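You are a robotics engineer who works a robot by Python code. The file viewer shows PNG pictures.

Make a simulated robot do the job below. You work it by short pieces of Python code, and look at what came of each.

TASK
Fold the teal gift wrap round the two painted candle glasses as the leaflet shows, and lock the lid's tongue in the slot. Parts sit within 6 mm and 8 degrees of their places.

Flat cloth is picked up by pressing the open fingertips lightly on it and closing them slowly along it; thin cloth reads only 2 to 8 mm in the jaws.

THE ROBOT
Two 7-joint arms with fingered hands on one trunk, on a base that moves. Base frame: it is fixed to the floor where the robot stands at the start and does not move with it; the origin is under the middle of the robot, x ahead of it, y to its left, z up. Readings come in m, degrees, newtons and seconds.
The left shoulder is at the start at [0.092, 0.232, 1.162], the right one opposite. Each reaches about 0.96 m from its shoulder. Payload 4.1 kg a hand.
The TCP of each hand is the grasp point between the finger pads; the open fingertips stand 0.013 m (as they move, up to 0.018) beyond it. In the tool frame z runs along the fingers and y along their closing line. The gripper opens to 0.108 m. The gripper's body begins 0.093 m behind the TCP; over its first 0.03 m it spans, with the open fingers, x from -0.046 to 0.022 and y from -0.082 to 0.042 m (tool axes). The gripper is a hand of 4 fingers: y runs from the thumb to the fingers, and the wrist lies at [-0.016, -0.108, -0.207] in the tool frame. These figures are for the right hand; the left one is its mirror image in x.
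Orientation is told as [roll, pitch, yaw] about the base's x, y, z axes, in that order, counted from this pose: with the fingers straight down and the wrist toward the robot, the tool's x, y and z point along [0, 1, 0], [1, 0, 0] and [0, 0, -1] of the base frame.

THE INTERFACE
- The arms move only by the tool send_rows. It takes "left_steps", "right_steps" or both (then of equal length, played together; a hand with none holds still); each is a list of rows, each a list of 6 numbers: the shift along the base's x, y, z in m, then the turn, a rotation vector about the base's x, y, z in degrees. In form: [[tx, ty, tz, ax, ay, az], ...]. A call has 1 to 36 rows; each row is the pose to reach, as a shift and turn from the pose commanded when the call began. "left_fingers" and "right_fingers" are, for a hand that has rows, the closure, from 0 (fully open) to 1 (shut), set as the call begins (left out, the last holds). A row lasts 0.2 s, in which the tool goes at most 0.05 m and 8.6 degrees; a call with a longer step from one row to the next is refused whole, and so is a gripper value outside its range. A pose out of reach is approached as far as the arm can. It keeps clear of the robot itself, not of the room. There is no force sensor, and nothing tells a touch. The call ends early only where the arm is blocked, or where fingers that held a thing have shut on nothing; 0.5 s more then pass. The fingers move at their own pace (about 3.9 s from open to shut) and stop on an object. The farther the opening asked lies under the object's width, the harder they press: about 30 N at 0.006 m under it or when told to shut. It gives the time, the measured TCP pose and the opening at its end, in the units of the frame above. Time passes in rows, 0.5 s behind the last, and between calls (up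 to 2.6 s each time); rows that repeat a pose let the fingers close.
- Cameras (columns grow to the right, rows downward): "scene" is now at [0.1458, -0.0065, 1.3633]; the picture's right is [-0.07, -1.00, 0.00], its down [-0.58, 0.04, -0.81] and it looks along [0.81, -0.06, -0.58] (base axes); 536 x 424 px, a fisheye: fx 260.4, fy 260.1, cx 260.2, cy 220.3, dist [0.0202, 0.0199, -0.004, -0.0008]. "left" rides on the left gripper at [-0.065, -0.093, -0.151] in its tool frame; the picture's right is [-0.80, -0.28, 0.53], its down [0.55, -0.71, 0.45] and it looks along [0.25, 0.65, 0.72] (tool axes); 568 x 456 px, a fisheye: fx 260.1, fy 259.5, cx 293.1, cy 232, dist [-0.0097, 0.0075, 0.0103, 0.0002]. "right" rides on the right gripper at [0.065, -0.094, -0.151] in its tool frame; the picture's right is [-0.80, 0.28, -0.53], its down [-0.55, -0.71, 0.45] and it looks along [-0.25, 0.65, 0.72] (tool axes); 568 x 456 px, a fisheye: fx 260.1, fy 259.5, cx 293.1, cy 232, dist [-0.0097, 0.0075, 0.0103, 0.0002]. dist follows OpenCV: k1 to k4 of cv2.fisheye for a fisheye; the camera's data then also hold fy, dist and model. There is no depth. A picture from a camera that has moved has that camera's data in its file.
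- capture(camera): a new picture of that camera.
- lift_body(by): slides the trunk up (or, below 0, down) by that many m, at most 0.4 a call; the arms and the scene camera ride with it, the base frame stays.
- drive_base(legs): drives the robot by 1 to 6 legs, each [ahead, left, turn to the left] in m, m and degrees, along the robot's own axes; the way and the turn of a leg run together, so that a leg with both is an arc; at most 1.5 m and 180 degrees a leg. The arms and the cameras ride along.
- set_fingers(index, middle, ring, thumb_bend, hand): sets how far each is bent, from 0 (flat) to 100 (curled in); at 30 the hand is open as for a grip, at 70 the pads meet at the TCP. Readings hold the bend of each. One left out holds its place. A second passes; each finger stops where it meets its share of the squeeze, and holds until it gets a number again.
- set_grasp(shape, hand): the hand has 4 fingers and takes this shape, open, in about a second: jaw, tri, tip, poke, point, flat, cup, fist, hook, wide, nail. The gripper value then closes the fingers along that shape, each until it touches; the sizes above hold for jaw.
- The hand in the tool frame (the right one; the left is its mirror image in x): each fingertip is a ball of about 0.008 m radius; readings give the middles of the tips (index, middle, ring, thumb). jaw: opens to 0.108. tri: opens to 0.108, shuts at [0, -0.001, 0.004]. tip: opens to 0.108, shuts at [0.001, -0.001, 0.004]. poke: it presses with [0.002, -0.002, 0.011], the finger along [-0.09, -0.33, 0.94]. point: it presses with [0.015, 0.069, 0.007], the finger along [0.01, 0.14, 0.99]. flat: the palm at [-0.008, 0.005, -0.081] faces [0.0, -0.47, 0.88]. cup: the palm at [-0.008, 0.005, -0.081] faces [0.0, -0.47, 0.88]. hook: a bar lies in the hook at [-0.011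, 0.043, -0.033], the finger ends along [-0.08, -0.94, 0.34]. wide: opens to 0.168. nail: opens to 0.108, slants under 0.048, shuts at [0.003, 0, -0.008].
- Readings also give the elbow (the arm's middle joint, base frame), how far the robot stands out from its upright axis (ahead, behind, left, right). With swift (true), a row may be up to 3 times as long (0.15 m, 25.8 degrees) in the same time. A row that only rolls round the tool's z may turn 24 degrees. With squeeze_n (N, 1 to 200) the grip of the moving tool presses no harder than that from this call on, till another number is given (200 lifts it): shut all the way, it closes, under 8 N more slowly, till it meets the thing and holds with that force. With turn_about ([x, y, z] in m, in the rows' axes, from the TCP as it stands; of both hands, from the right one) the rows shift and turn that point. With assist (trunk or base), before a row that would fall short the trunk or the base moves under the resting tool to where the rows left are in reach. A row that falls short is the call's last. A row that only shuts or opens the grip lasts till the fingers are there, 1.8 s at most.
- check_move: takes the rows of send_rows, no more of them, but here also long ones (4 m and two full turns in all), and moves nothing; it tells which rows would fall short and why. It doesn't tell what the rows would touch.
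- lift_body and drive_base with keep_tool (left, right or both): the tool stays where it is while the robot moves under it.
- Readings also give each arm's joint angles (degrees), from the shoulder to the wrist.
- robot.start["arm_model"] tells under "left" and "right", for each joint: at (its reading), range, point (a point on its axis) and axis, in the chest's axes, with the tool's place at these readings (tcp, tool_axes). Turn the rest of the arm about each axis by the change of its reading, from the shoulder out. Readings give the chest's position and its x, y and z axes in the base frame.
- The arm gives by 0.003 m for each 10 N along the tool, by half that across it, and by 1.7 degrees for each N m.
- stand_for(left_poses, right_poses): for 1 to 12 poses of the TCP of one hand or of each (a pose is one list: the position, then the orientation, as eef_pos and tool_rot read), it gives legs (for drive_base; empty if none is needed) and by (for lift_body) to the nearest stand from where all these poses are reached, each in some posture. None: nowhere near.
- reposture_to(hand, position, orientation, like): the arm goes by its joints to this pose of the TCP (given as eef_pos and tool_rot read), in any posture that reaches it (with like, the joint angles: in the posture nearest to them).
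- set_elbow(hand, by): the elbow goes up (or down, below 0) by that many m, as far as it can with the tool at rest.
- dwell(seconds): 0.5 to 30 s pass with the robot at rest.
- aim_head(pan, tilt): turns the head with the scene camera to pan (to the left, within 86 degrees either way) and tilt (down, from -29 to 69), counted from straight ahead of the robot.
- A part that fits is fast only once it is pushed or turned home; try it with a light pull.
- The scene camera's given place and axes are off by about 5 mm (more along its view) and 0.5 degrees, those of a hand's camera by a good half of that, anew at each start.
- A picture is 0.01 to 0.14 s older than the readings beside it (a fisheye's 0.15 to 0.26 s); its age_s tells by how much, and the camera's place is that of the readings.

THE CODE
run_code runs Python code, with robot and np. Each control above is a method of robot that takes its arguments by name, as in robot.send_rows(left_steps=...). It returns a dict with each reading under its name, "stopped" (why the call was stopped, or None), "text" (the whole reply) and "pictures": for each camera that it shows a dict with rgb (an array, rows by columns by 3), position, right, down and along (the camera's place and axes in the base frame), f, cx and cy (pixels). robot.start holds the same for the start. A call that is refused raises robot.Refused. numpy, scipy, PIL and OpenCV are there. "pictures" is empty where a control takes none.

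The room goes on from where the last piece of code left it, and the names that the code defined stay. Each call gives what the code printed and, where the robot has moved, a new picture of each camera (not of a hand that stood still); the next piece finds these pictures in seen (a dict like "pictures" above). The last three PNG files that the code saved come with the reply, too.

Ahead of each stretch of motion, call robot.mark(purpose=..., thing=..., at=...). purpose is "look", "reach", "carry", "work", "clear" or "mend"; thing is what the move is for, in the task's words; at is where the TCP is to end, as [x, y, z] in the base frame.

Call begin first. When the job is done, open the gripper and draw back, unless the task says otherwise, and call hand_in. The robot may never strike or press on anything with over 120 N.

Request:
begin()

```text
The code runs in /workdir/runs/start0.
time_s: 0.0
left_eef_pos: [0.574, 0.1648, 1.1543]
left_tool_rot: [-0.1, 0.0, 0.1]
left_width: 0.1078
left_shape: jaw
left_bend: [30.0, 30.0, 30.0, 30.0]
left_fingertips: [[-0.009, 0.0609, 0.0043], [0.0104, 0.0607, 0.0037], [0.0283, 0.062, -0.0003], [0.0074, -0.0613, 0.0021]]
left_joint angles: [95.6, 67.7, -58.0, 107.1, -99.0, 90.5, -119.4]
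left_elbow: [0.3511, 0.4862, 1.2823]
right_eef_pos: [0.513, -0.2301, 1.1993]
right_tool_rot: [0.0, 0.0, 0.0]
right_width: 0.1078
right_shape: jaw
right_bend: [30.0, 30.0, 30.0, 30.0]
right_fingertips: [[0.0088, 0.0609, 0.0038], [-0.0092, 0.0616, 0.0035], [-0.0281, 0.0615, -0.0005], [-0.0071, -0.0613, 0.0022]]
right_joint angles: [83.0, 72.3, -31.8, 111.9, -96.6, 105.7, -125.5]
right_elbow: [0.3244, -0.5238, 1.2447]
trunk travel left (down, up): [-0.645, 0.295]
robot x, y, heading: [-0.0018, 0.0018, 0.3]
stands out: [0.655, 0.289, 0.558, 0.606]
chest position: [0.0052, -0.0011, 1.1392]
chest axes: [[1.0, 0.0, -0.0039], [0.0, 1.0, 0.0003], [0.0039, -0.0003, 1.0]]
head pan, tilt: [-3.9, 35.5]
at 0 s; pictures: scene, right, left
```

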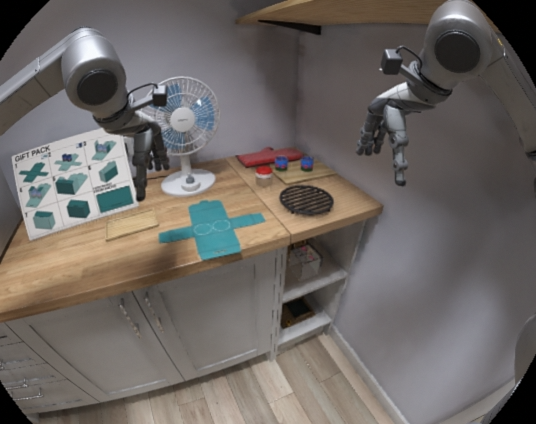

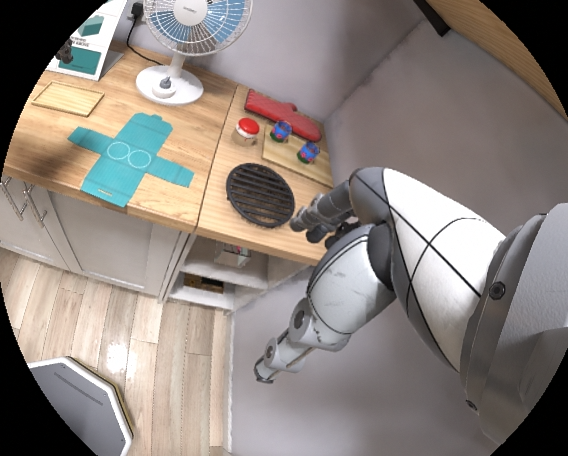

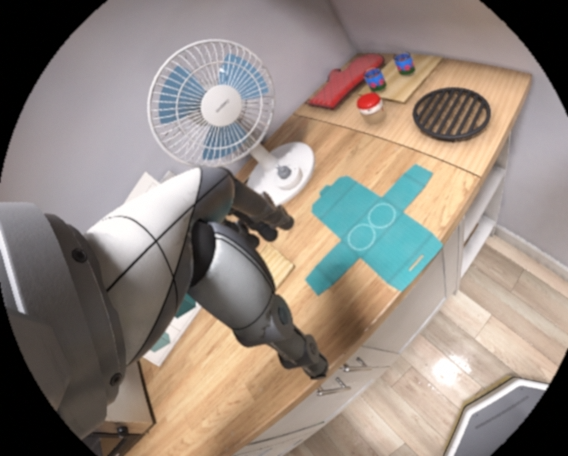

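```python
import cv2, numpy as np
from PIL import Image
S=robot.start
print(S.keys())
for k,p in S['pictures'].items():
    print(k,{a:(b if a!='rgb' else b.shape) for a,b in p.items()})
print(S['arm_model'])
def crop(p,x0,y0,x1,y1,s,name):
    im=Image.fromarray(p['rgb'][y0:y1,x0:x1]).resize((int((x1-x0)*s),int((y1-y0)*s)),Image.BICUBIC); im.save(name)
P=S['pictures']
crop(P['scene'],0,120,150,250,8,'a.png')
crop(P['right'],40,80,340,240,4,'b.png')
crop(P['left'],280,140,470,310,6,'c.png')
```

```text
dict_keys(['stopped', 'text', 'time_s', 'left_eef_pos', 'left_tool_rot', 'left_width', 'left_shape', 'left_bend', 'left_fingertips', 'left_joint angles', 'left_elbow', 'right_eef_pos', 'right_tool_rot', 'right_width', 'right_shape', 'right_bend', 'right_fingertips', 'right_joint angles', 'right_elbow', 'trunk travel left (down, up)', 'robot x, y, heading', 'stands out', 'chest position', 'chest axes', 'head pan, tilt', 'pictures', 'arm_model'])
scene {'position': array([ 0.1458, -0.0065,  1.3633]), 'right': array([-0.0678, -0.9977,  0.    ]), 'down': array([-0.5819,  0.0396, -0.8123]), 'along': array([ 0.8104, -0.0551, -0.5833]), 'f': 260.4, 'cx': 260.2, 'cy': 220.3, 'fy': 260.1, 'dist': array([ 0.0202,  0.0199, -0.004 , -0.0008]), 'model': 'fisheye', 'age_s': 0.26, 'rgb': (424, 536, 3)}
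right {'position': array([ 0.419 , -0.1652,  1.3501]), 'right': array([ 0.282 , -0.7981,  0.5325]), 'down': array([-0.7054, -0.5487, -0.4488]), 'along': array([ 0.6504, -0.249 , -0.7177]), 'f': 260.1, 'cx': 293.1, 'cy': 232.0, 'fy': 259.5, 'dist': array([-0.0097,  0.0075,  0.0103,  0.0002]), 'model': 'fisheye', 'age_s': 0.162, 'rgb': (456, 568, 3)}
left {'position': array([0.4801, 0.1008, 1.3044]), 'right': array([-0.2828, -0.7979, -0.5323]), 'down': array([-0.7068,  0.5485, -0.4466]), 'along': array([ 0.6484,  0.25  , -0.7191]), 'f': 260.1, 'cx': 293.1, 'cy': 232.0, 'fy': 259.5, 'dist': array([-0.0097,  0.0075,  0.0103,  0.0002]), 'model': 'fisheye', 'age_s': 0.193, 'rgb': (456, 568, 3)}
{'left': {'at': [95.64, 67.74, -58.0, 107.11, -99.04, 90.48, -119.36], 'range': [[-66.0, 170.0], [-23.0, 147.0], [-147.0, 147.0], [2.0, 144.0], [-164.0, 164.0], [-115.0, 115.0], [-172.0, 172.0]], 'point': [[0.0655, 0.166, 0.0005], [0.0871, 0.2325, 0.0234], [0.1596, 0.3151, 0.0567], [0.3476, 0.4861, 0.1474], [0.4129, 0.4094, 0.1922], [0.4544, 0.1819, 0.2262], [0.4878, 0.1819, 0.1825]], 'axis': [[0.0012, -0.9554, -0.2953], [-0.102, -0.2938, 0.9504], [-0.6312, -0.7193, -0.2901], [0.494, -0.0845, -0.8654], [-0.3857, 0.8707, -0.3052], [0.692, 0.4918, 0.5286], [-0.607, 0.0, 0.7947]], 'slides': [False, False, False, False, False, False, False], 'tcp': [0.564, 0.1657, 0.02], 'tool_axes': [[-0.0013, 1.0, -0.001], [1.0, 0.0013, 0.0065], [0.0065, -0.001, -1.0]]}, 'right': {'at': [83.02, 72.29, -31.78, 111.86, -96.57, 105.69, -125.52], 'range': [[-66.0, 170.0], [-23.0, 147.0], [-147.0, 147.0], [2.0, 144.0], [-164.0, 164.0], [-115.0, 115.0], [-172.0, 172.0]], 'point': [[0.0655, -0.1654, 0.0006], [0.087, -0.2333, 0.019], [0.1522, -0.3257, 0.0395], [0.3209, -0.5247, 0.1084], [0.3733, -0.4593, 0.18], [0.3941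, -0.2455, 0.2722], [0.4275, -0.2455, 0.2285]], 'axis': [[-0.0012, -0.9553, 0.2958], [-0.1178, -0.2936, -0.9487], [0.5672, -0.804, 0.1784], [-0.6309, -0.2849, 0.7217], [0.2802, 0.7837, 0.5543], [-0.6466, 0.5809, -0.4944], [0.6073, -0.0002, -0.7945]], 'slides': [False, False, False, False, False, False, False], 'tcp': [0.5037, -0.2294, 0.066], 'tool_axes': [[0.0001, 1.0, -0.0003], [1.0, -0.0001, 0.0068], [0.0068, -0.0003, -1.0]]}}
at 0 s; pictures: a.png, b.png, c.png
```

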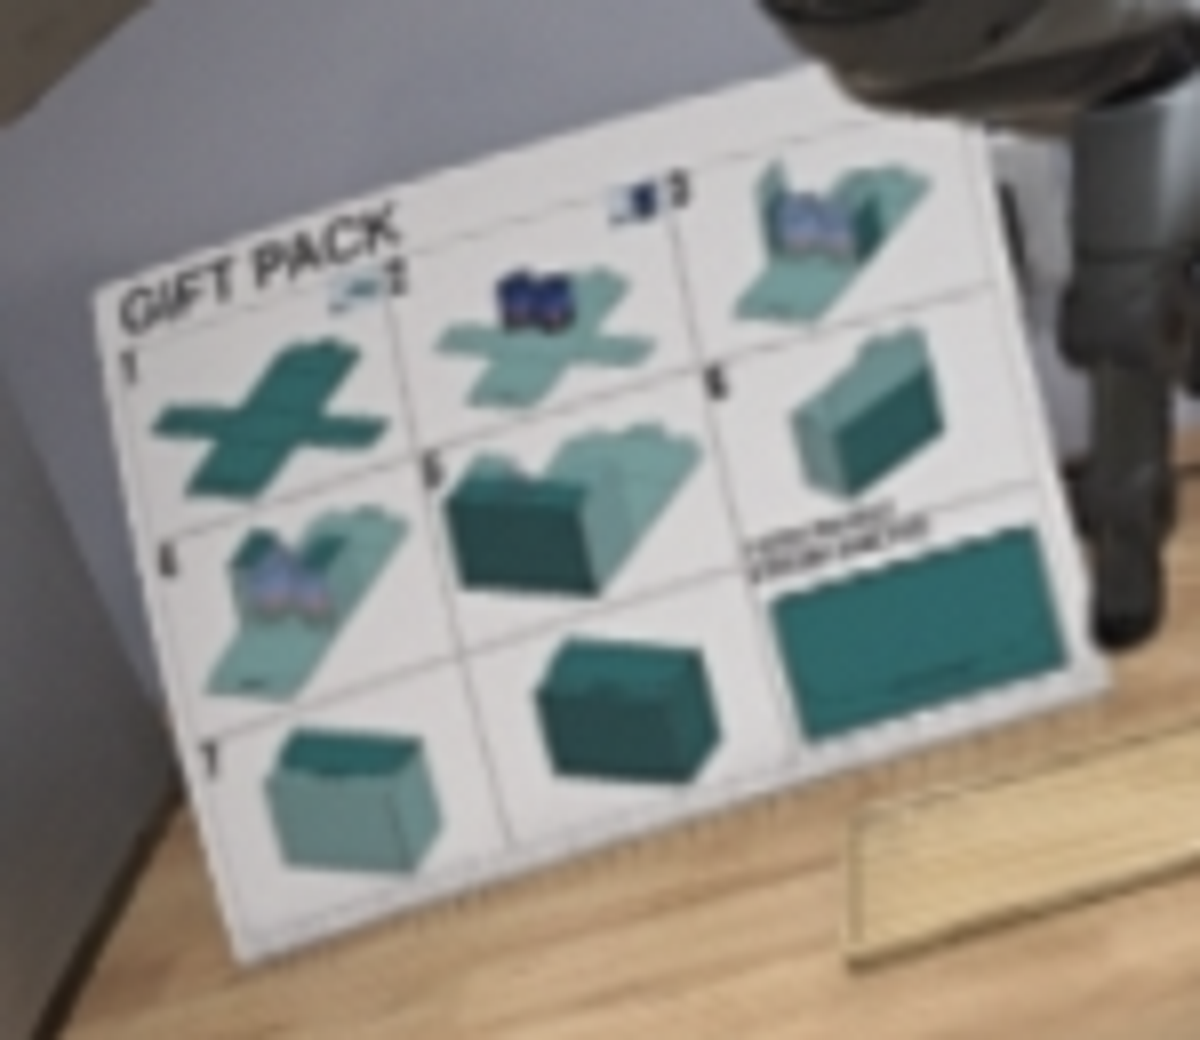

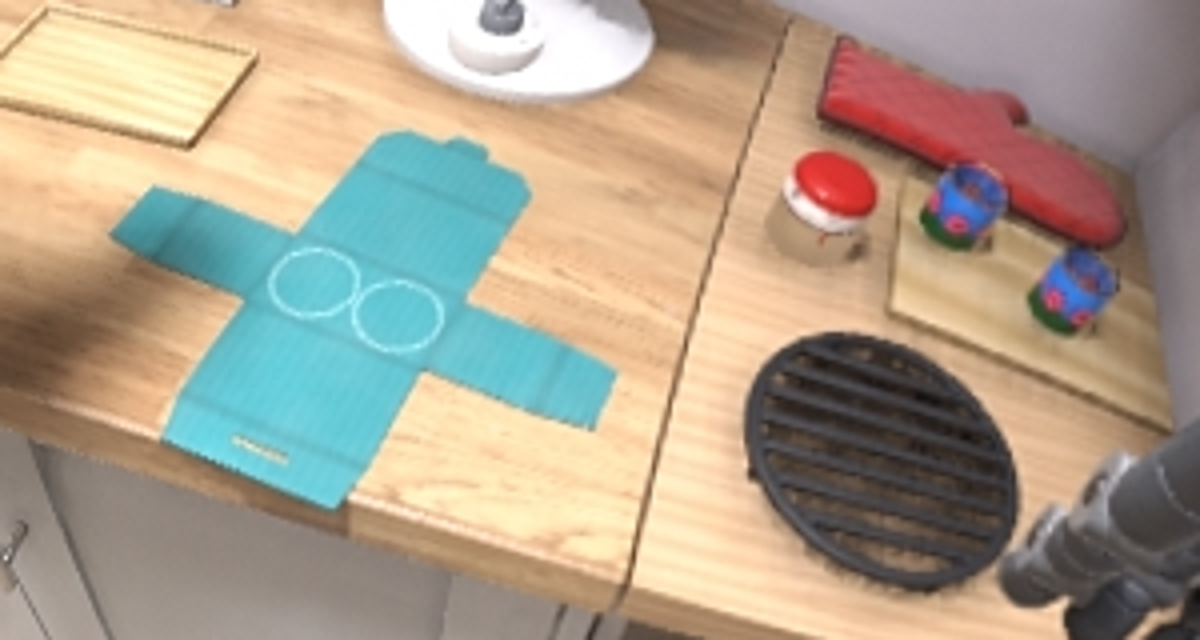

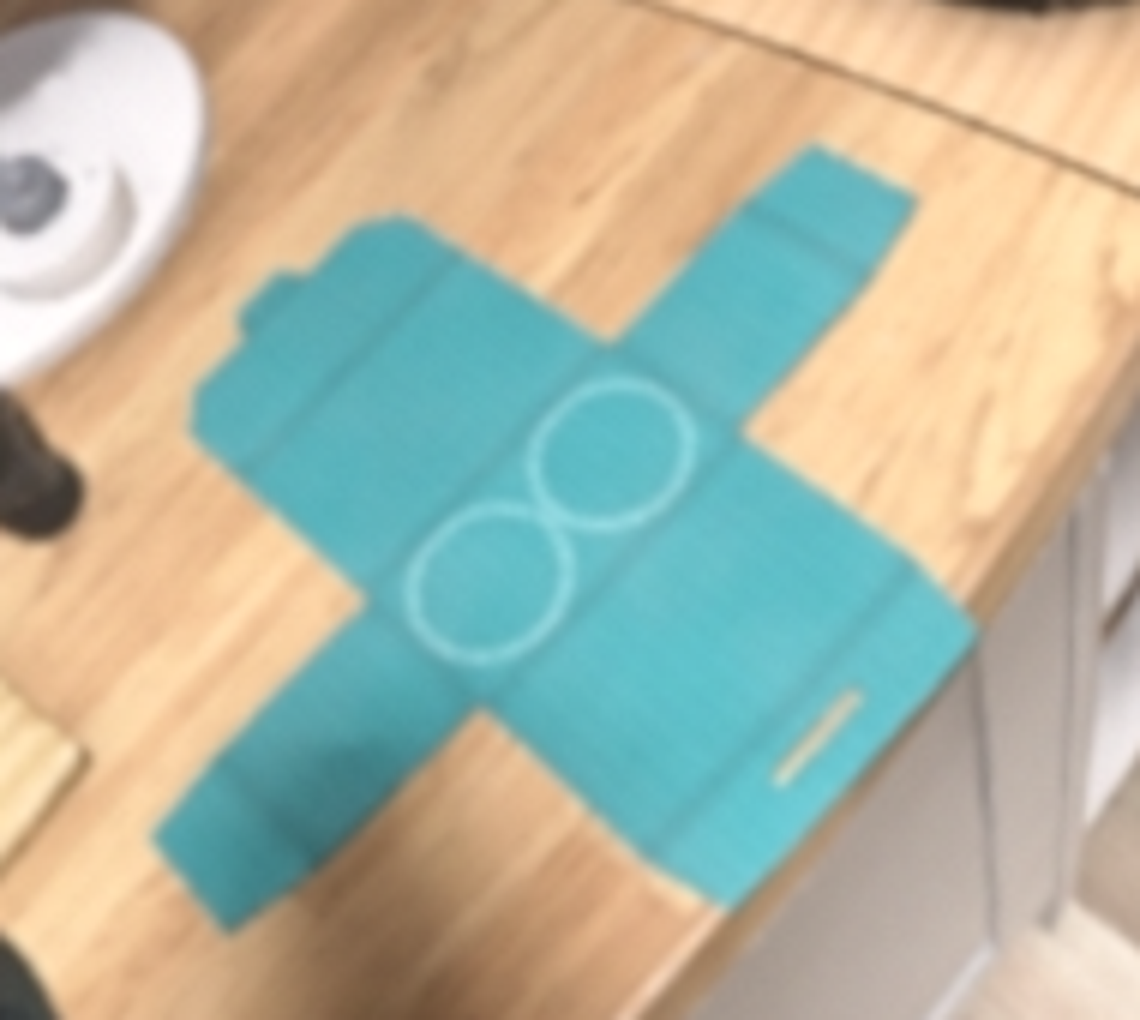

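```python
from scipy.spatial.transform import Rotation as Rot
def KD(p): return np.array([[p['f'],0,p['cx']],[0,p['fy'],p['cy']],[0,0,1.]]), np.array(p['dist'],float)
def CR(p):
    M=np.array([p['right'],p['down'],p['along']],float).T
    u,s,vt=np.linalg.svd(M); return u@vt
def ray(p,u,v):
    x=(u-p['cx'])/p['f']; y=(v-p['cy'])/p['fy']; td=np.hypot(x,y); k=p['dist']; t=td
    for i in range(20):
        t-= (t*(1+k[0]*t**2+k[1]*t**4+k[2]*t**6+k[3]*t**8)-td)/(1+3*k[0]*t**2+5*k[1]*t**4+7*k[2]*t**6+9*k[3]*t**8)
    d=np.array([np.sin(t)*x/max(td,1e-9),np.sin(t)*y/max(td,1e-9),np.cos(t)])
    return np.array(p['position'],float), CR(p)@d
def proj(p,X):
    X=np.asarray(X,float); c=(X-np.array(p['position']))@CR(p)
    r=np.hypot(c[...,0],c[...,1]); t=np.arctan2(r,c[...,2]); k=p['dist']
    td=t*(1+k[0]*t**2+k[1]*t**4+k[2]*t**6+k[3]*t**8); r=np.maximum(r,1e-9)
    return np.stack([p['cx']+p['f']*td*c[...,0]/r,p['cy']+p['fy']*td*c[...,1]/r],-1)
def onz(p,u,v,z):
    o,d=ray(p,u,v); return o+d*(z-o[2])/d[2]
def tri(*obs):
    A=np.zeros((3,3));b=np.zeros(3);rs=[ray(*o) for o in obs]
    for o,d in rs:
        M=np.eye(3)-np.outer(d,d);A+=M;b+=M@o
    X=np.linalg.solve(A,b)
    return X,[round(float(np.linalg.norm(np.cross(X-o,d)))*1000,1) for o,d in rs]
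def unc(x,y,x0,y0,s): return (x0+(x+.5)/s-.5,y0+(y+.5)/s-.5)
def plane_img(p,O,U,V,w,h,res):
    jj,ii=np.meshgrid(np.arange(w),np.arange(h))
    X=np.array(O)+jj[...,None]*res*np.array(U)+ii[...,None]*res*np.array(V)
    uv=proj(p,X).astype(np.float32)
    return cv2.remap(p['rgb'],uv[...,0],uv[...,1],cv2.INTER_CUBIC)
np.set_printoptions(precision=4,suppress=True,linewidth=160)
pr={'BL':((295,234),(365,600)),'BR':((466,303),(608,343)),'FR':((422,373),(742,430)),'FL':((245,299),(482,707)),
 'Lb':((154,185),(150,836)),'Lf':((108,236),(230,937)),'Rb':((618,373),(815,142)),'Rf':((596,430),(918,198)),
 'Fl':((161,438),(728,912)),'Fr':((336,511),(979,630))}
for k,(r,l) in pr.items():
    print(k,tri((P['right'],*unc(*r,40,80,4)),(P['left'],*unc(*l,280,140,6))))
crop(P['scene'],150,140,340,270,6,'a.png')
crop(P['left'],300,40,450,140,8,'b.png')
crop(P['right'],20,0,180,120,7,'c.png')
```

```text
BL (array([0.7565, 0.1588, 0.9005]), [2.9, 2.9])
BR (array([0.7884, 0.0481, 0.8987]), [2.9, 2.9])
FR (array([0.73  , 0.0323, 0.902 ]), [3.0, 3.0])
FL (array([0.7014, 0.1432, 0.9009]), [2.6, 2.6])
Lb (array([0.7256, 0.255 , 0.8996]), [2.6, 2.6])
Lf (array([0.6809, 0.2432, 0.8983]), [2.5, 2.5])
Rb (array([ 0.8049, -0.0508,  0.9037]), [2.4, 2.4])
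Rf (array([ 0.765 , -0.0631,  0.9006]), [2.1, 2.1])
Fl (array([0.6085, 0.1116, 0.9003]), [2.0, 2.0])
Fr (array([0.6357, 0.0125, 0.9001]), [2.1, 2.1])
at 0 s; pictures: a.png, b.png, c.png
```

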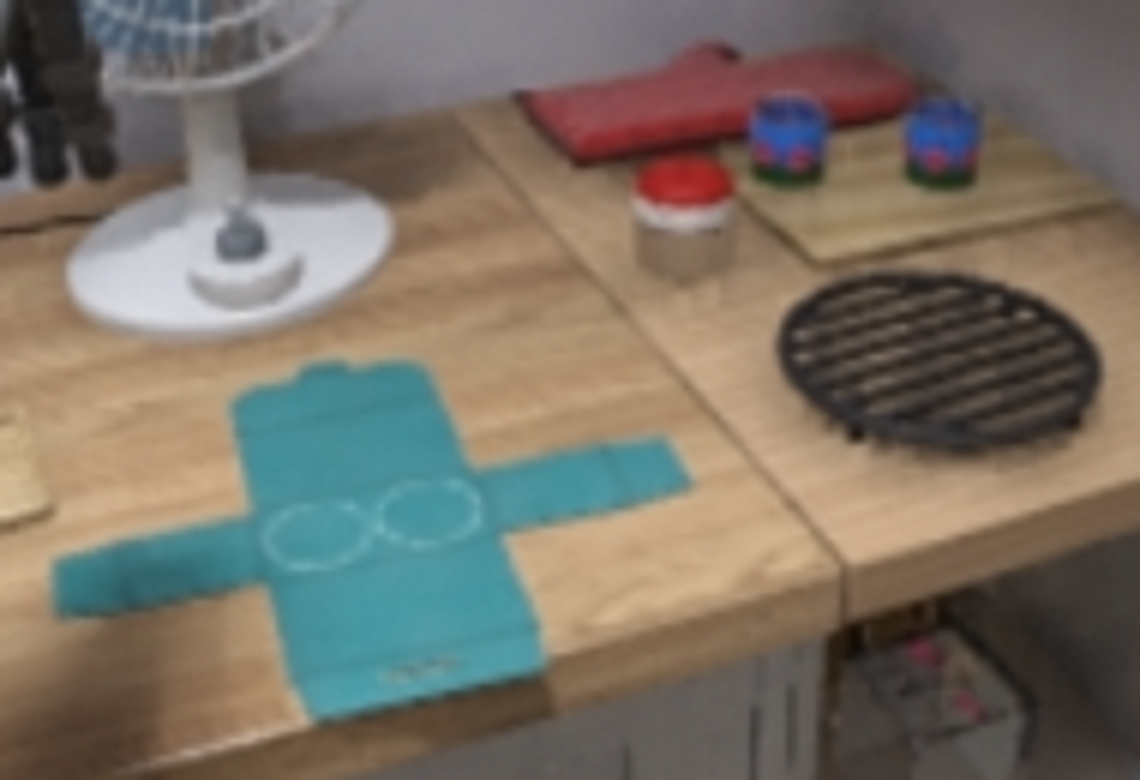

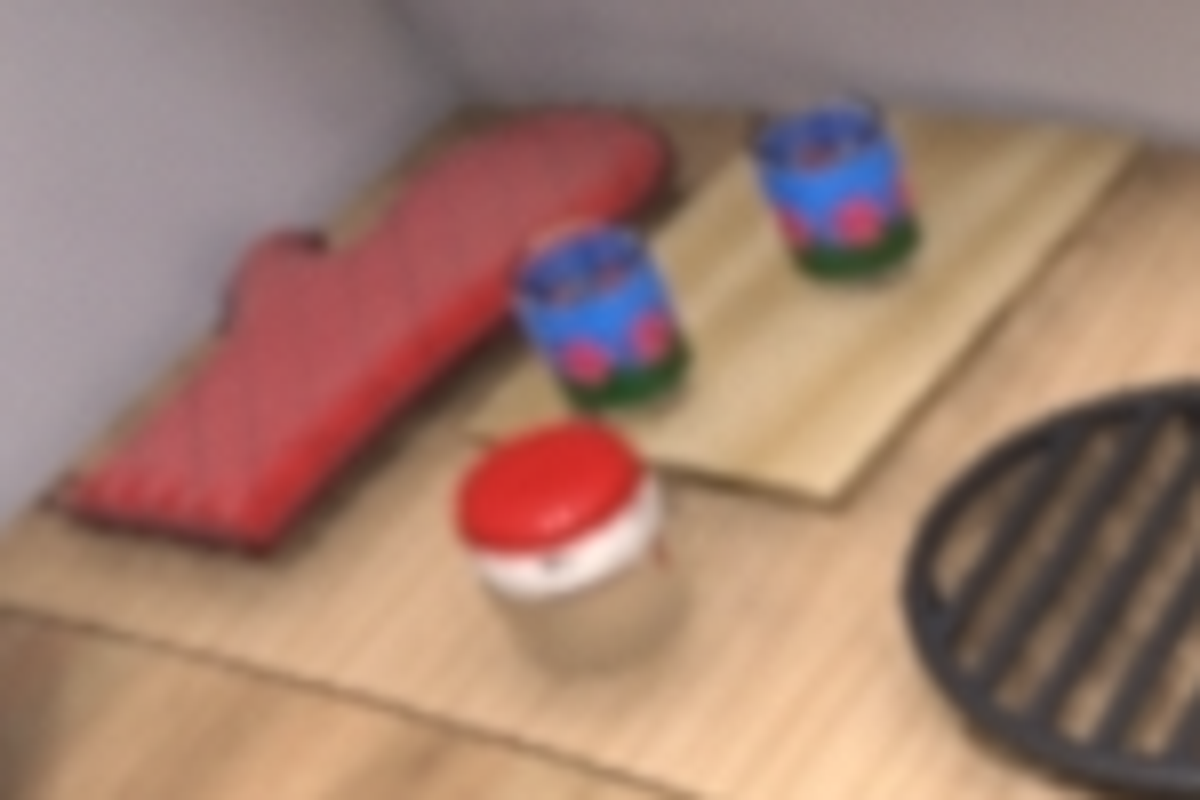

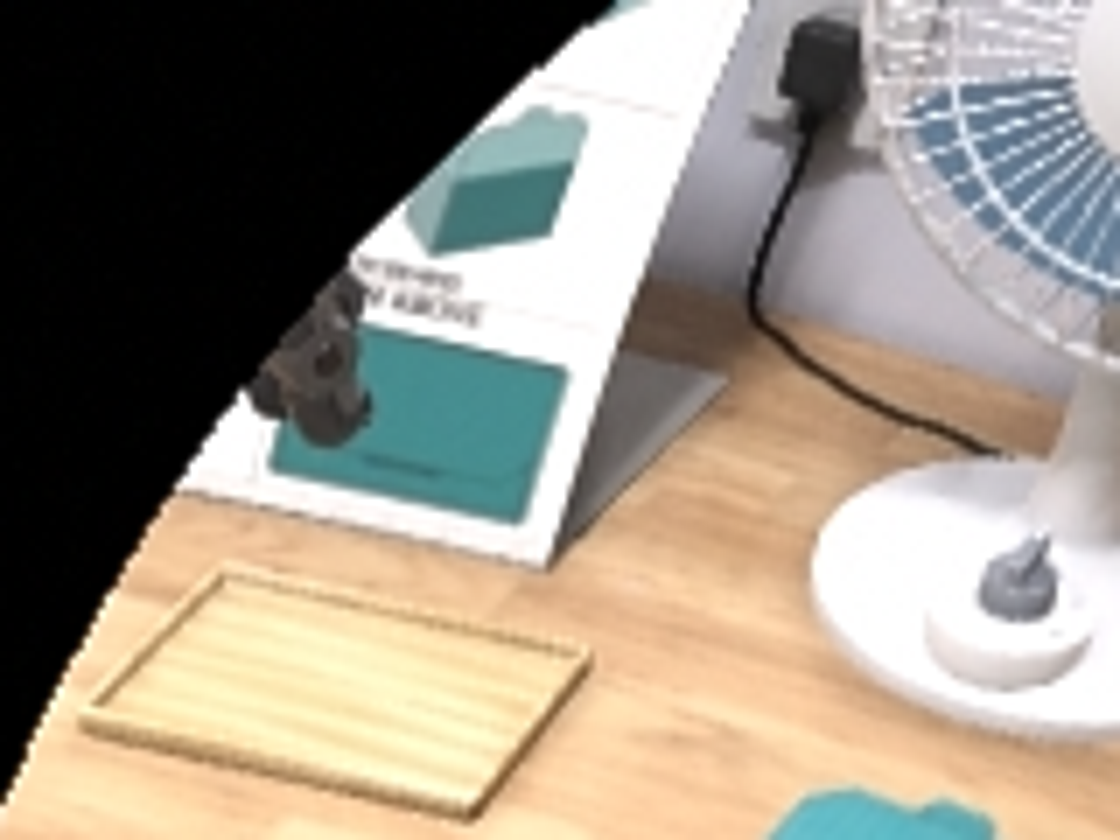

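```python
def topview(p,xr,yr,z,res,grid=0.1):
    w=int((yr[1]-yr[0])/res);h=int((xr[1]-xr[0])/res)
    im=plane_img(p,[xr[1],yr[1],z],[0,-1,0],[-1,0,0],w,h,res).copy()
    for x in np.arange(np.ceil(xr[0]/grid)*grid,xr[1],grid):
        r=int((xr[1]-x)/res);cv2.line(im,(0,r),(w,r),(255,255,0),1);cv2.putText(im,'%.2f'%x,(2,r-2),0,.45,(255,0,0),1)
    for y in np.arange(np.ceil(yr[0]/grid)*grid,yr[1],grid):
        c=int((yr[1]-y)/res);cv2.line(im,(c,0),(c,h),(255,255,0),1);cv2.putText(im,'%.2f'%y,(c+2,12),0,.45,(255,0,0),1)
    return im
Image.fromarray(topview(P['scene'],(0.35,1.35),(-0.6,0.9),0.9,0.001)).save('a.png')
Image.fromarray(topview(P['right'],(0.35,1.35),(-0.6,0.9),0.9,0.001)).save('b.png')
for k,(r,l,s) in {'g1top':((975,182),(578,258),(789,108)),'g2top':((1087,267),(818,130),(945,112)),'jar':((836,183),(548,485),(685,177)),
  'board':((888,312),(833,497),(815,259)),'board2':((1172,430),(1145,130),(1120,200))}.items():
    print(k,tri((P['right'],*unc(*r,40,80,4)),(P['left'],*unc(*l,300,40,8)),(P['scene'],*unc(*s,150,140,6))))
print('fan',tri((P['right'],191,10),(P['left'],222,104),(P['scene'],182,119)))
print('shelf',tri((P['right'],445,35),(P['scene'],321,33)))
```

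```text
g1top (array([ 1.0719, -0.1484,  0.9826]), [5.4, 2.8, 6.0])
g2top (array([ 1.069 , -0.2495,  0.9808]), [3.5, 3.2, 5.8])
jar (array([ 0.9888, -0.0756,  0.9708]), [6.7, 4.3, 8.0])
board (array([ 0.9681, -0.1532,  0.9246]), [7.3, 3.9, 7.5])
board2 (array([ 1.0542, -0.3762,  0.9236]), [4.9, 2.6, 5.4])
fan (array([0.9506, 0.1804, 1.176 ]), [7.2, 0.2, 7.3])
shelf (array([ 1.277 , -0.3304,  1.4739]), [1.6, 1.6])
at 0 s; pictures: a.png, b.png
```

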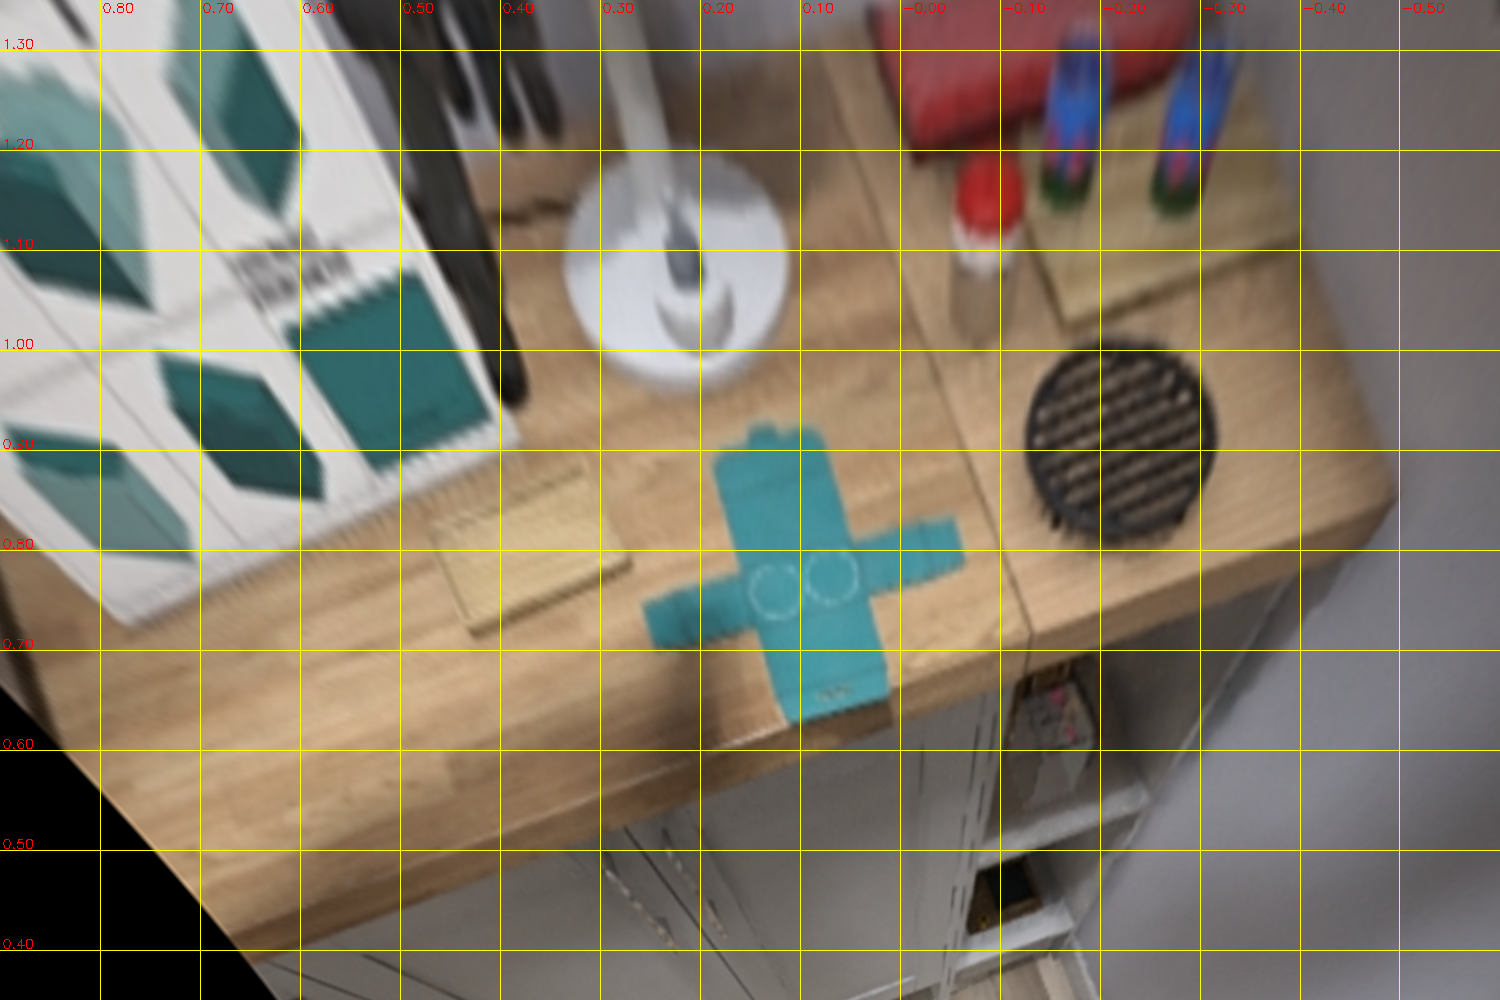

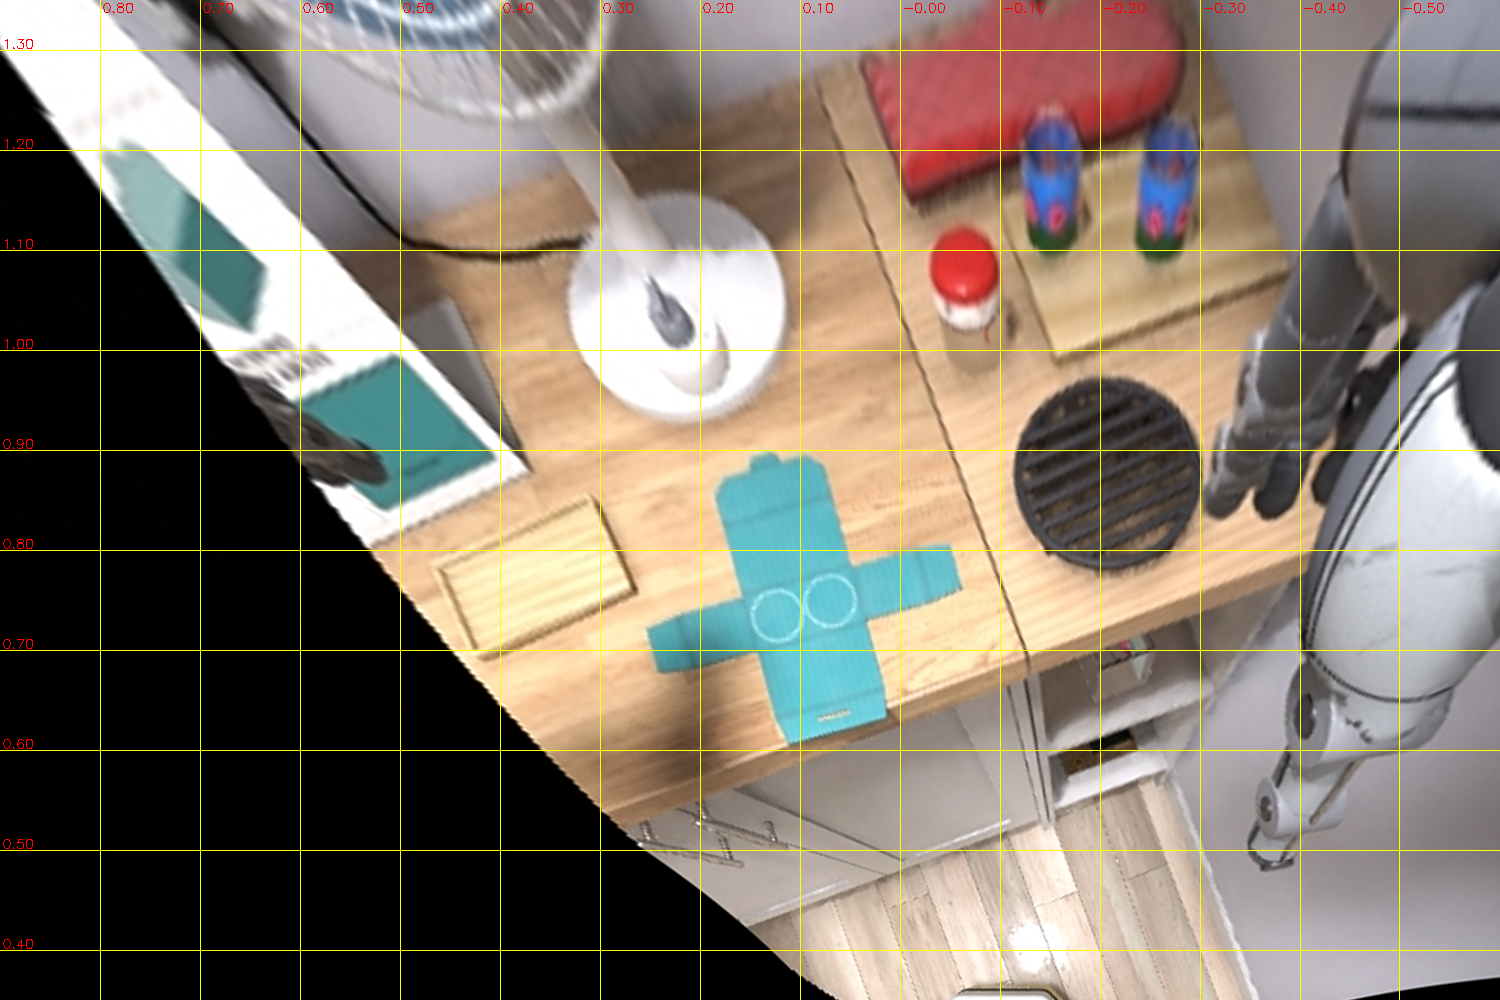

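```python
R0=np.array([[0,1,0],[1,0,0],[0,0,-1.]]).T
def rpy2R(r): return Rot.from_euler('xyz',r,degrees=True).as_matrix()@R0
def R2rpy(R): return Rot.from_matrix(R@R0.T).as_euler('xyz',degrees=True)
def rv(ax,deg): ax=np.array(ax,float); return Rot.from_rotvec(ax/np.linalg.norm(ax)*np.radians(deg)).as_matrix()
AM=S['arm_model']
def fk(h,q):
    m=AM[h];R=np.eye(3);t=np.zeros(3);pts=[]
    for i in range(7):
        p=np.array(m['point'][i]);pts.append(R@p+t)
        Ri=rv(m['axis'][i],q[i]-m['at'][i]);t=t+R@(p-Ri@p);R=R@Ri
    return R@np.array(m['tcp'])+t,R@np.array(m['tool_axes']).T,np.array(pts)
LOG=[(S,P)]
for uv in [(70,357),(115,387),(133,440),(28,364)]:
    print([onz(P['right'],*uv,z) for z in (0.15,0.3)])
for uv in [(545,383),(512,378),(464,406),(446,452)]:
    print([onz(P['left'],*uv,z) for z in (0.15,0.3)])
print('skirting',[onz(P['right'],*uv,0) for uv in [(224,316),(223,450)]],[onz(P['scene'],*uv,0) for uv in [(329,333),(402,422)]])
print('corner',tri((P['left'],531,74),(P['scene'],384,207)))
print('edge',[onz(P['left'],*uv,0.9) for uv in [(481,176),(330,372),(531,74)]])
r=robot.check_move(right_steps=[[0.2,0.3,-0.2,0,0,15]])
print({k:v for k,v in r.items() if k!='pictures'})
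r=robot.stand_for(right_poses=[[1.09,-0.15,0.96,0,0,0],[1.09,-0.255,0.96,0,0,0],[0.744,0.12,0.95,0,0,15]])
print(r['text'])
```

```text
[array([0.2624, 0.101 , 0.15  ]), array([0.282 , 0.0677, 0.3   ])]
[array([ 0.2603, -0.1218,  0.15  ]), array([ 0.2801, -0.1272,  0.3   ])]
[array([ 0.0865, -0.2792,  0.15  ]), array([ 0.128, -0.265,  0.3  ])]
[array([0.127 , 0.2409, 0.15  ]), array([0.1635, 0.1901, 0.3   ])]
[array([ 0.1667, -0.2053,  0.15  ]), array([ 0.2074, -0.1655,  0.3   ])]
[array([ 0.264 , -0.0995,  0.15  ]), array([ 0.2921, -0.0734,  0.3   ])]
[array([0.2685, 0.1177, 0.15  ]), array([0.296 , 0.1155, 0.3   ])]
[array([0.1214, 0.2558, 0.15  ]), array([0.168 , 0.2357, 0.3   ])]
skirting [array([ 0.8513, -0.4455,  0.    ]), array([ 0.1669, -0.7181,  0.    ])] [array([ 0.875 , -0.4625, -0.    ]), array([ 0.2693, -0.7237,  0.    ])]
corner (array([ 0.8349, -0.4902,  0.8997]), [4.0, 4.0])
edge [array([ 0.699 , -0.1305,  0.9   ]), array([0.5463, 0.2721, 0.9   ]), array([ 0.8307, -0.4831,  0.9   ])]
{'stopped': None, 'text': 'every row is in reach\nright fingertips at the last pose, as now bent (base frame): [[0.768, 0.095, 0.997], [0.774, 0.077, 0.997], [0.779, 0.059, 1.001], [0.655, 0.048, 0.999]]', 'every row is in reach': '', 'right fingertips at the last pose, as now bent (base frame)': [[0.768, 0.095, 0.997], [0.774, 0.077, 0.997], [0.779, 0.059, 1.001], [0.655, 0.048, 0.999]]}
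legs: [[0.375, -0.075, 0.0]]
by: 0.0
at 0 s; pictures: scene
```

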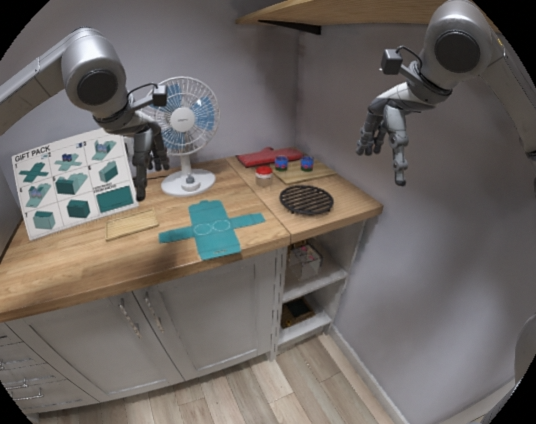

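```python
from scipy.optimize import least_squares
def jac(h,q):
    m=AM[h];R=np.eye(3);t=np.zeros(3);pts=[];axs=[]
    for i in range(7):
        p=np.array(m['point'][i]);a=np.array(m['axis'][i]);a=a/np.linalg.norm(a);pts.append(R@p+t);axs.append(R@a)
        th=np.radians(q[i]-m['at'][i]);K=np.array([[0,-a[2],a[1]],[a[2],0,-a[0]],[-a[1],a[0],0]])
        Ri=np.eye(3)+np.sin(th)*K+(1-np.cos(th))*K@K;t=t+R@(p-Ri@p);R=R@Ri
    X=R@np.array(m['tcp'])+t;pts=np.array(pts);axs=np.array(axs)
    return X,R@np.array(m['tool_axes']).T,pts,np.vstack([np.cross(axs,X-pts).T,axs.T])
def ik(h,X,R,q0,n=60):
    q=np.array(q0,float);rg=np.array(AM[h]['range']);lo=rg[:,0]+3;hi=rg[:,1]-3
    for it in range(n):
        x,r,pts,J=jac(h,q);e=np.r_[X-x,0.3*Rot.from_matrix(R@r.T).as_rotvec()];J=J.copy();J[3:]*=0.3
        if np.linalg.norm(e)<2e-4:break
        if np.linalg.norm(e)>0.04:e2=e*0.04/np.linalg.norm(e)
        else:e2=e
        for k in range(3):
            dq=np.degrees(J.T@np.linalg.solve(J@J.T+1e-4*np.eye(6),e2))
            bad=((q+dq<lo)&(dq<0))|((q+dq>hi)&(dq>0))
            if not bad.any():break
            J[:,bad]=0
        q=np.clip(q+dq,lo,hi)
    return q,np.linalg.norm(e),pts
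cu=np.array([np.cos(np.radians(20.6)),np.sin(np.radians(20.6)),0]);cv_=np.array([-cu[1],cu[0],0])
print('edge u',np.array([.699,-.1305,0])@cu,'wall v',np.array([.832,-.485,0])@cv_)
def simseq(h,stand,poses,q0,zc=1.139):
    Rb=rv([0,0,1],stand[2]);o=np.array([stand[0],stand[1],zc])+Rb@[0.005,0,0];q=q0
    for X,rpy in poses:
        R=rpy2R(rpy) if np.ndim(rpy)==1 else rpy
        q,e,pts=ik(h,Rb.T@(np.array(X)-o),Rb.T@R,q,120);el=Rb@pts[3]+o;wr=Rb@pts[5]+o
        print('  ',np.round(X,3),np.round(R2rpy(R)),'err %.3f'%e,np.round(q),'elbow uvz',np.round([el@cu,el@cv_,el[2]],2),'wr',np.round([wr@cu,wr@cv_,wr[2]],2))
for u_,v_,hd in [(0.22,-0.06,20),(0.22,-0.10,20),(0.22,-0.06,10)]:
    st=u_*cu+v_*cv_;st[2]=hd;print(st)
    simseq('right',st,[([1.09,-.15,1.05],[0,0,15]),([1.09,-.15,.955],[0,0,15]),([.737,.123,.945],[0,0,15]),([1.09,-.255,.955],[0,0,0]),([.752,.07,.945],[0,0,15])],S['right_joint angles'])
```

```text
edge u 0.6083902803647288 wall v -0.746721126306114
[ 0.227   0.0212 20.    ]
   [ 1.09 -0.15  1.05] [ 0.  0. 15.] err 0.000 [  65.   68.  -36.   64. -110.   74. -169.] elbow uvz [ 0.55 -0.59  1.15] wr [ 0.86 -0.53  1.26]
   [ 1.09  -0.15   0.955] [ 0.  0. 15.] err 0.000 [  56.   66.  -37.   66. -111.   66. -167.] elbow uvz [ 0.54 -0.6   1.11] wr [ 0.86 -0.53  1.16]
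   [0.737 0.123 0.945] [ 0.  0. 15.] err 0.000 [  67.   43.  -48.  124. -131.  109.  -98.] elbow uvz [ 0.64 -0.47  1.08] wr [ 0.62 -0.15  1.15]
   [ 1.09  -0.255  0.955] [0. 0. 0.] err 0.000 [  52.   74.  -36.   66. -113.   65. -158.] elbow uvz [ 0.49 -0.63  1.13] wr [ 0.82 -0.6   1.16]
   [0.752 0.07  0.945] [ 0.  0. 15.] err 0.000 [  63.   52.  -45.  128. -128.  104. -101.] elbow uvz [ 0.6  -0.53  1.09] wr [ 0.62 -0.2   1.15]
[ 0.2411 -0.0162 20.    ]
   [ 1.09 -0.15  1.05] [ 0.  0. 15.] err 0.000 [  66.   66.  -37.   68. -112.   76. -163.] elbow uvz [ 0.56 -0.63  1.15] wr [ 0.86 -0.53  1.26]
   [ 1.09  -0.15   0.955] [ 0.  0. 15.] err 0.000 [  58.   65.  -39.   71. -114.   67. -161.] elbow uvz [ 0.55 -0.63  1.11] wr [ 0.86 -0.53  1.16]
   [0.737 0.123 0.945] [ 0.  0. 15.] err 0.000 [  69.   37.  -50.  121. -132.  111.  -96.] elbow uvz [ 0.66 -0.47  1.08] wr [ 0.62 -0.15  1.15]
   [ 1.09  -0.255  0.955] [0. 0. 0.] err 0.000 [  53.   73.  -37.   72. -116.   68. -151.] elbow uvz [ 0.5  -0.67  1.13] wr [ 0.82 -0.6   1.16]
   [0.752 0.07  0.945] [ 0.  0. 15.] err 0.000 [  66.   46.  -48.  126. -129.  108.  -98.] elbow uvz [ 0.63 -0.53  1.09] wr [ 0.62 -0.2   1.15]
[ 0.227   0.0212 10.    ]
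   [ 1.09 -0.15  1.05] [ 0.  0. 15.] err 0.005 [  87.   58.  -74.   54.  -90.   60. -169.] elbow uvz [ 0.53 -0.58  1.22] wr [ 0.86 -0.53  1.26]
   [ 1.09  -0.15   0.955] [ 0.  0. 15.] err 0.000 [  80.   57.  -75.   55.  -91.   52. -168.] elbow uvz [ 0.53 -0.58  1.18] wr [ 0.86 -0.53  1.16]
   [0.737 0.123 0.945] [ 0.  0. 15.] err 0.000 [  95.   40.  -80.  115. -119.   83.  -86.] elbow uvz [ 0.61 -0.47  1.23] wr [ 0.62 -0.15  1.15]
   [ 1.09  -0.255  0.955] [0. 0. 0.] err 0.000 [  80.   64.  -80.   56.  -94.   51. -157.] elbow uvz [ 0.49 -0.61  1.19] wr [ 0.82 -0.6   1.16]
   [0.752 0.07  0.945] [ 0.  0. 15.] err 0.000 [  94.   49.  -81.  120. -119.   79.  -89.] elbow uvz [ 0.57 -0.52  1.24] wr [ 0.62 -0.2   1.15]
at 0 s; pictures: none, as the robot has not moved
```

```python
robot.mark(purpose='reach',thing='painted candle glasses',at=[0.773,-0.055,1.2])
L=robot.drive_base(legs=[[0.225,0,15.2]])
print(L['text'])
```

```text
time_s: 2.4
left_eef_pos: [0.7416, 0.3381, 1.1531]
left_tool_rot: [0.1, 0.2, 15.1]
left_width: 0.1078
left_shape: jaw
left_bend: [30.0, 30.0, 30.0, 30.0]
left_fingertips: [[-0.009, 0.0609, 0.0043], [0.0104, 0.0607, 0.0037], [0.0283, 0.062, -0.0003], [0.0074, -0.0613, 0.0021]]
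left_joint angles: [95.7, 67.6, -58.0, 106.9, -99.0, 90.5, -119.5]
left_elbow: [0.4434, 0.5905, 1.2824]
right_eef_pos: [0.7852, -0.059, 1.1989]
right_tool_rot: [0.0, 0.1, 14.9]
right_width: 0.1078
right_shape: jaw
right_bend: [30.0, 30.0, 30.0, 30.0]
right_fingertips: [[0.0088, 0.0609, 0.0038], [-0.0092, 0.0616, 0.0035], [-0.0281, 0.0615, -0.0005], [-0.0071, -0.0613, 0.0022]]
right_joint angles: [83.0, 72.2, -31.8, 111.7, -96.6, 105.7, -125.6]
right_elbow: [0.6801, -0.3916, 1.2456]
trunk travel left (down, up): [-0.645, 0.295]
robot x, y, heading: [0.2273, 0.0304, 15.4]
stands out: [0.656, 0.289, 0.558, 0.606]
chest position: [0.2345, 0.0305, 1.138]
chest axes: [[0.9659, 0.2589, -0.0047], [-0.2589, 0.9659, 0.0001], [0.0045, 0.0012, 1.0]]
head pan, tilt: [-3.9, 35.5]
at 2 s; pictures: scene, right, left
```

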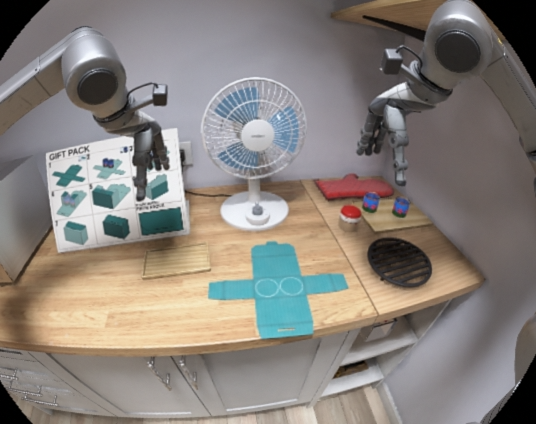

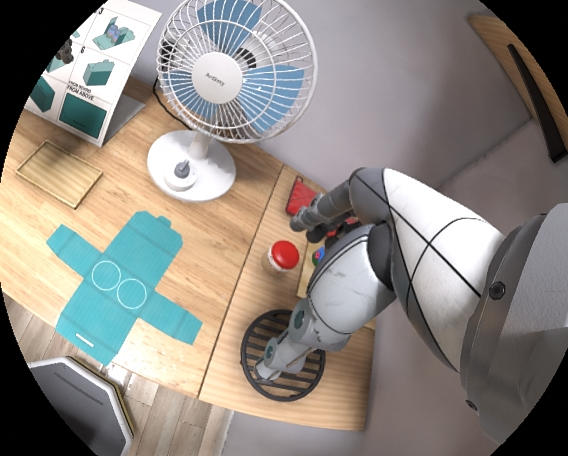

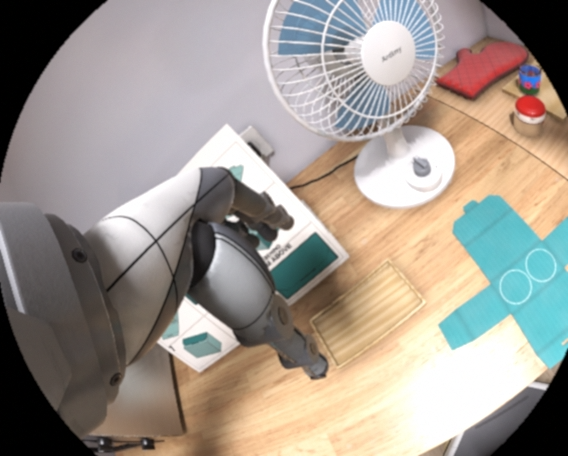

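```python
P1=seen;LOG.append((L,seen))
br=tri((P1['left'],348,256),(P1['right'],101,146));tr=tri((P1['left'],227,124),(P1['right'],161,13));bl=onz(P1['left'],200,372,0.9)
print(br,tr,bl)
br=br[0];tr=tr[0]
U=(br-bl);W_=np.linalg.norm(U);U/=W_;V=br-tr;H_=np.linalg.norm(V);V/=H_;LF=(tr-U*W_,U,V,W_,H_);print(LF)
def leaf(p,res=0.0004): return plane_img(p,LF[0]-0.02*LF[1]-0.02*LF[2],LF[1],LF[2],int((LF[3]+.04)/res),int((LF[4]+.04)/res),res)
Image.fromarray(leaf(P1['scene'])).save('a.png');Image.fromarray(leaf(P1['right'])).save('b.png')
Image.fromarray(topview(P1['right'],(0.58,0.93),(-0.1,0.29),0.9,0.0003)).save('c.png')
```

```text
(array([0.8826, 0.3716, 0.899 ]), [2.8, 2.8]) (array([1.0091, 0.4253, 1.1693]), [2.5, 2.5]) [0.7035 0.7614 0.9   ]
(array([0.83  , 0.8151, 1.1703]), array([ 0.4176, -0.9086, -0.0024]), array([-0.4173, -0.1771, -0.8914]), np.float64(0.42897200227355803), np.float64(0.3032393102966294))
at 2 s; pictures: a.png, b.png, c.png
```

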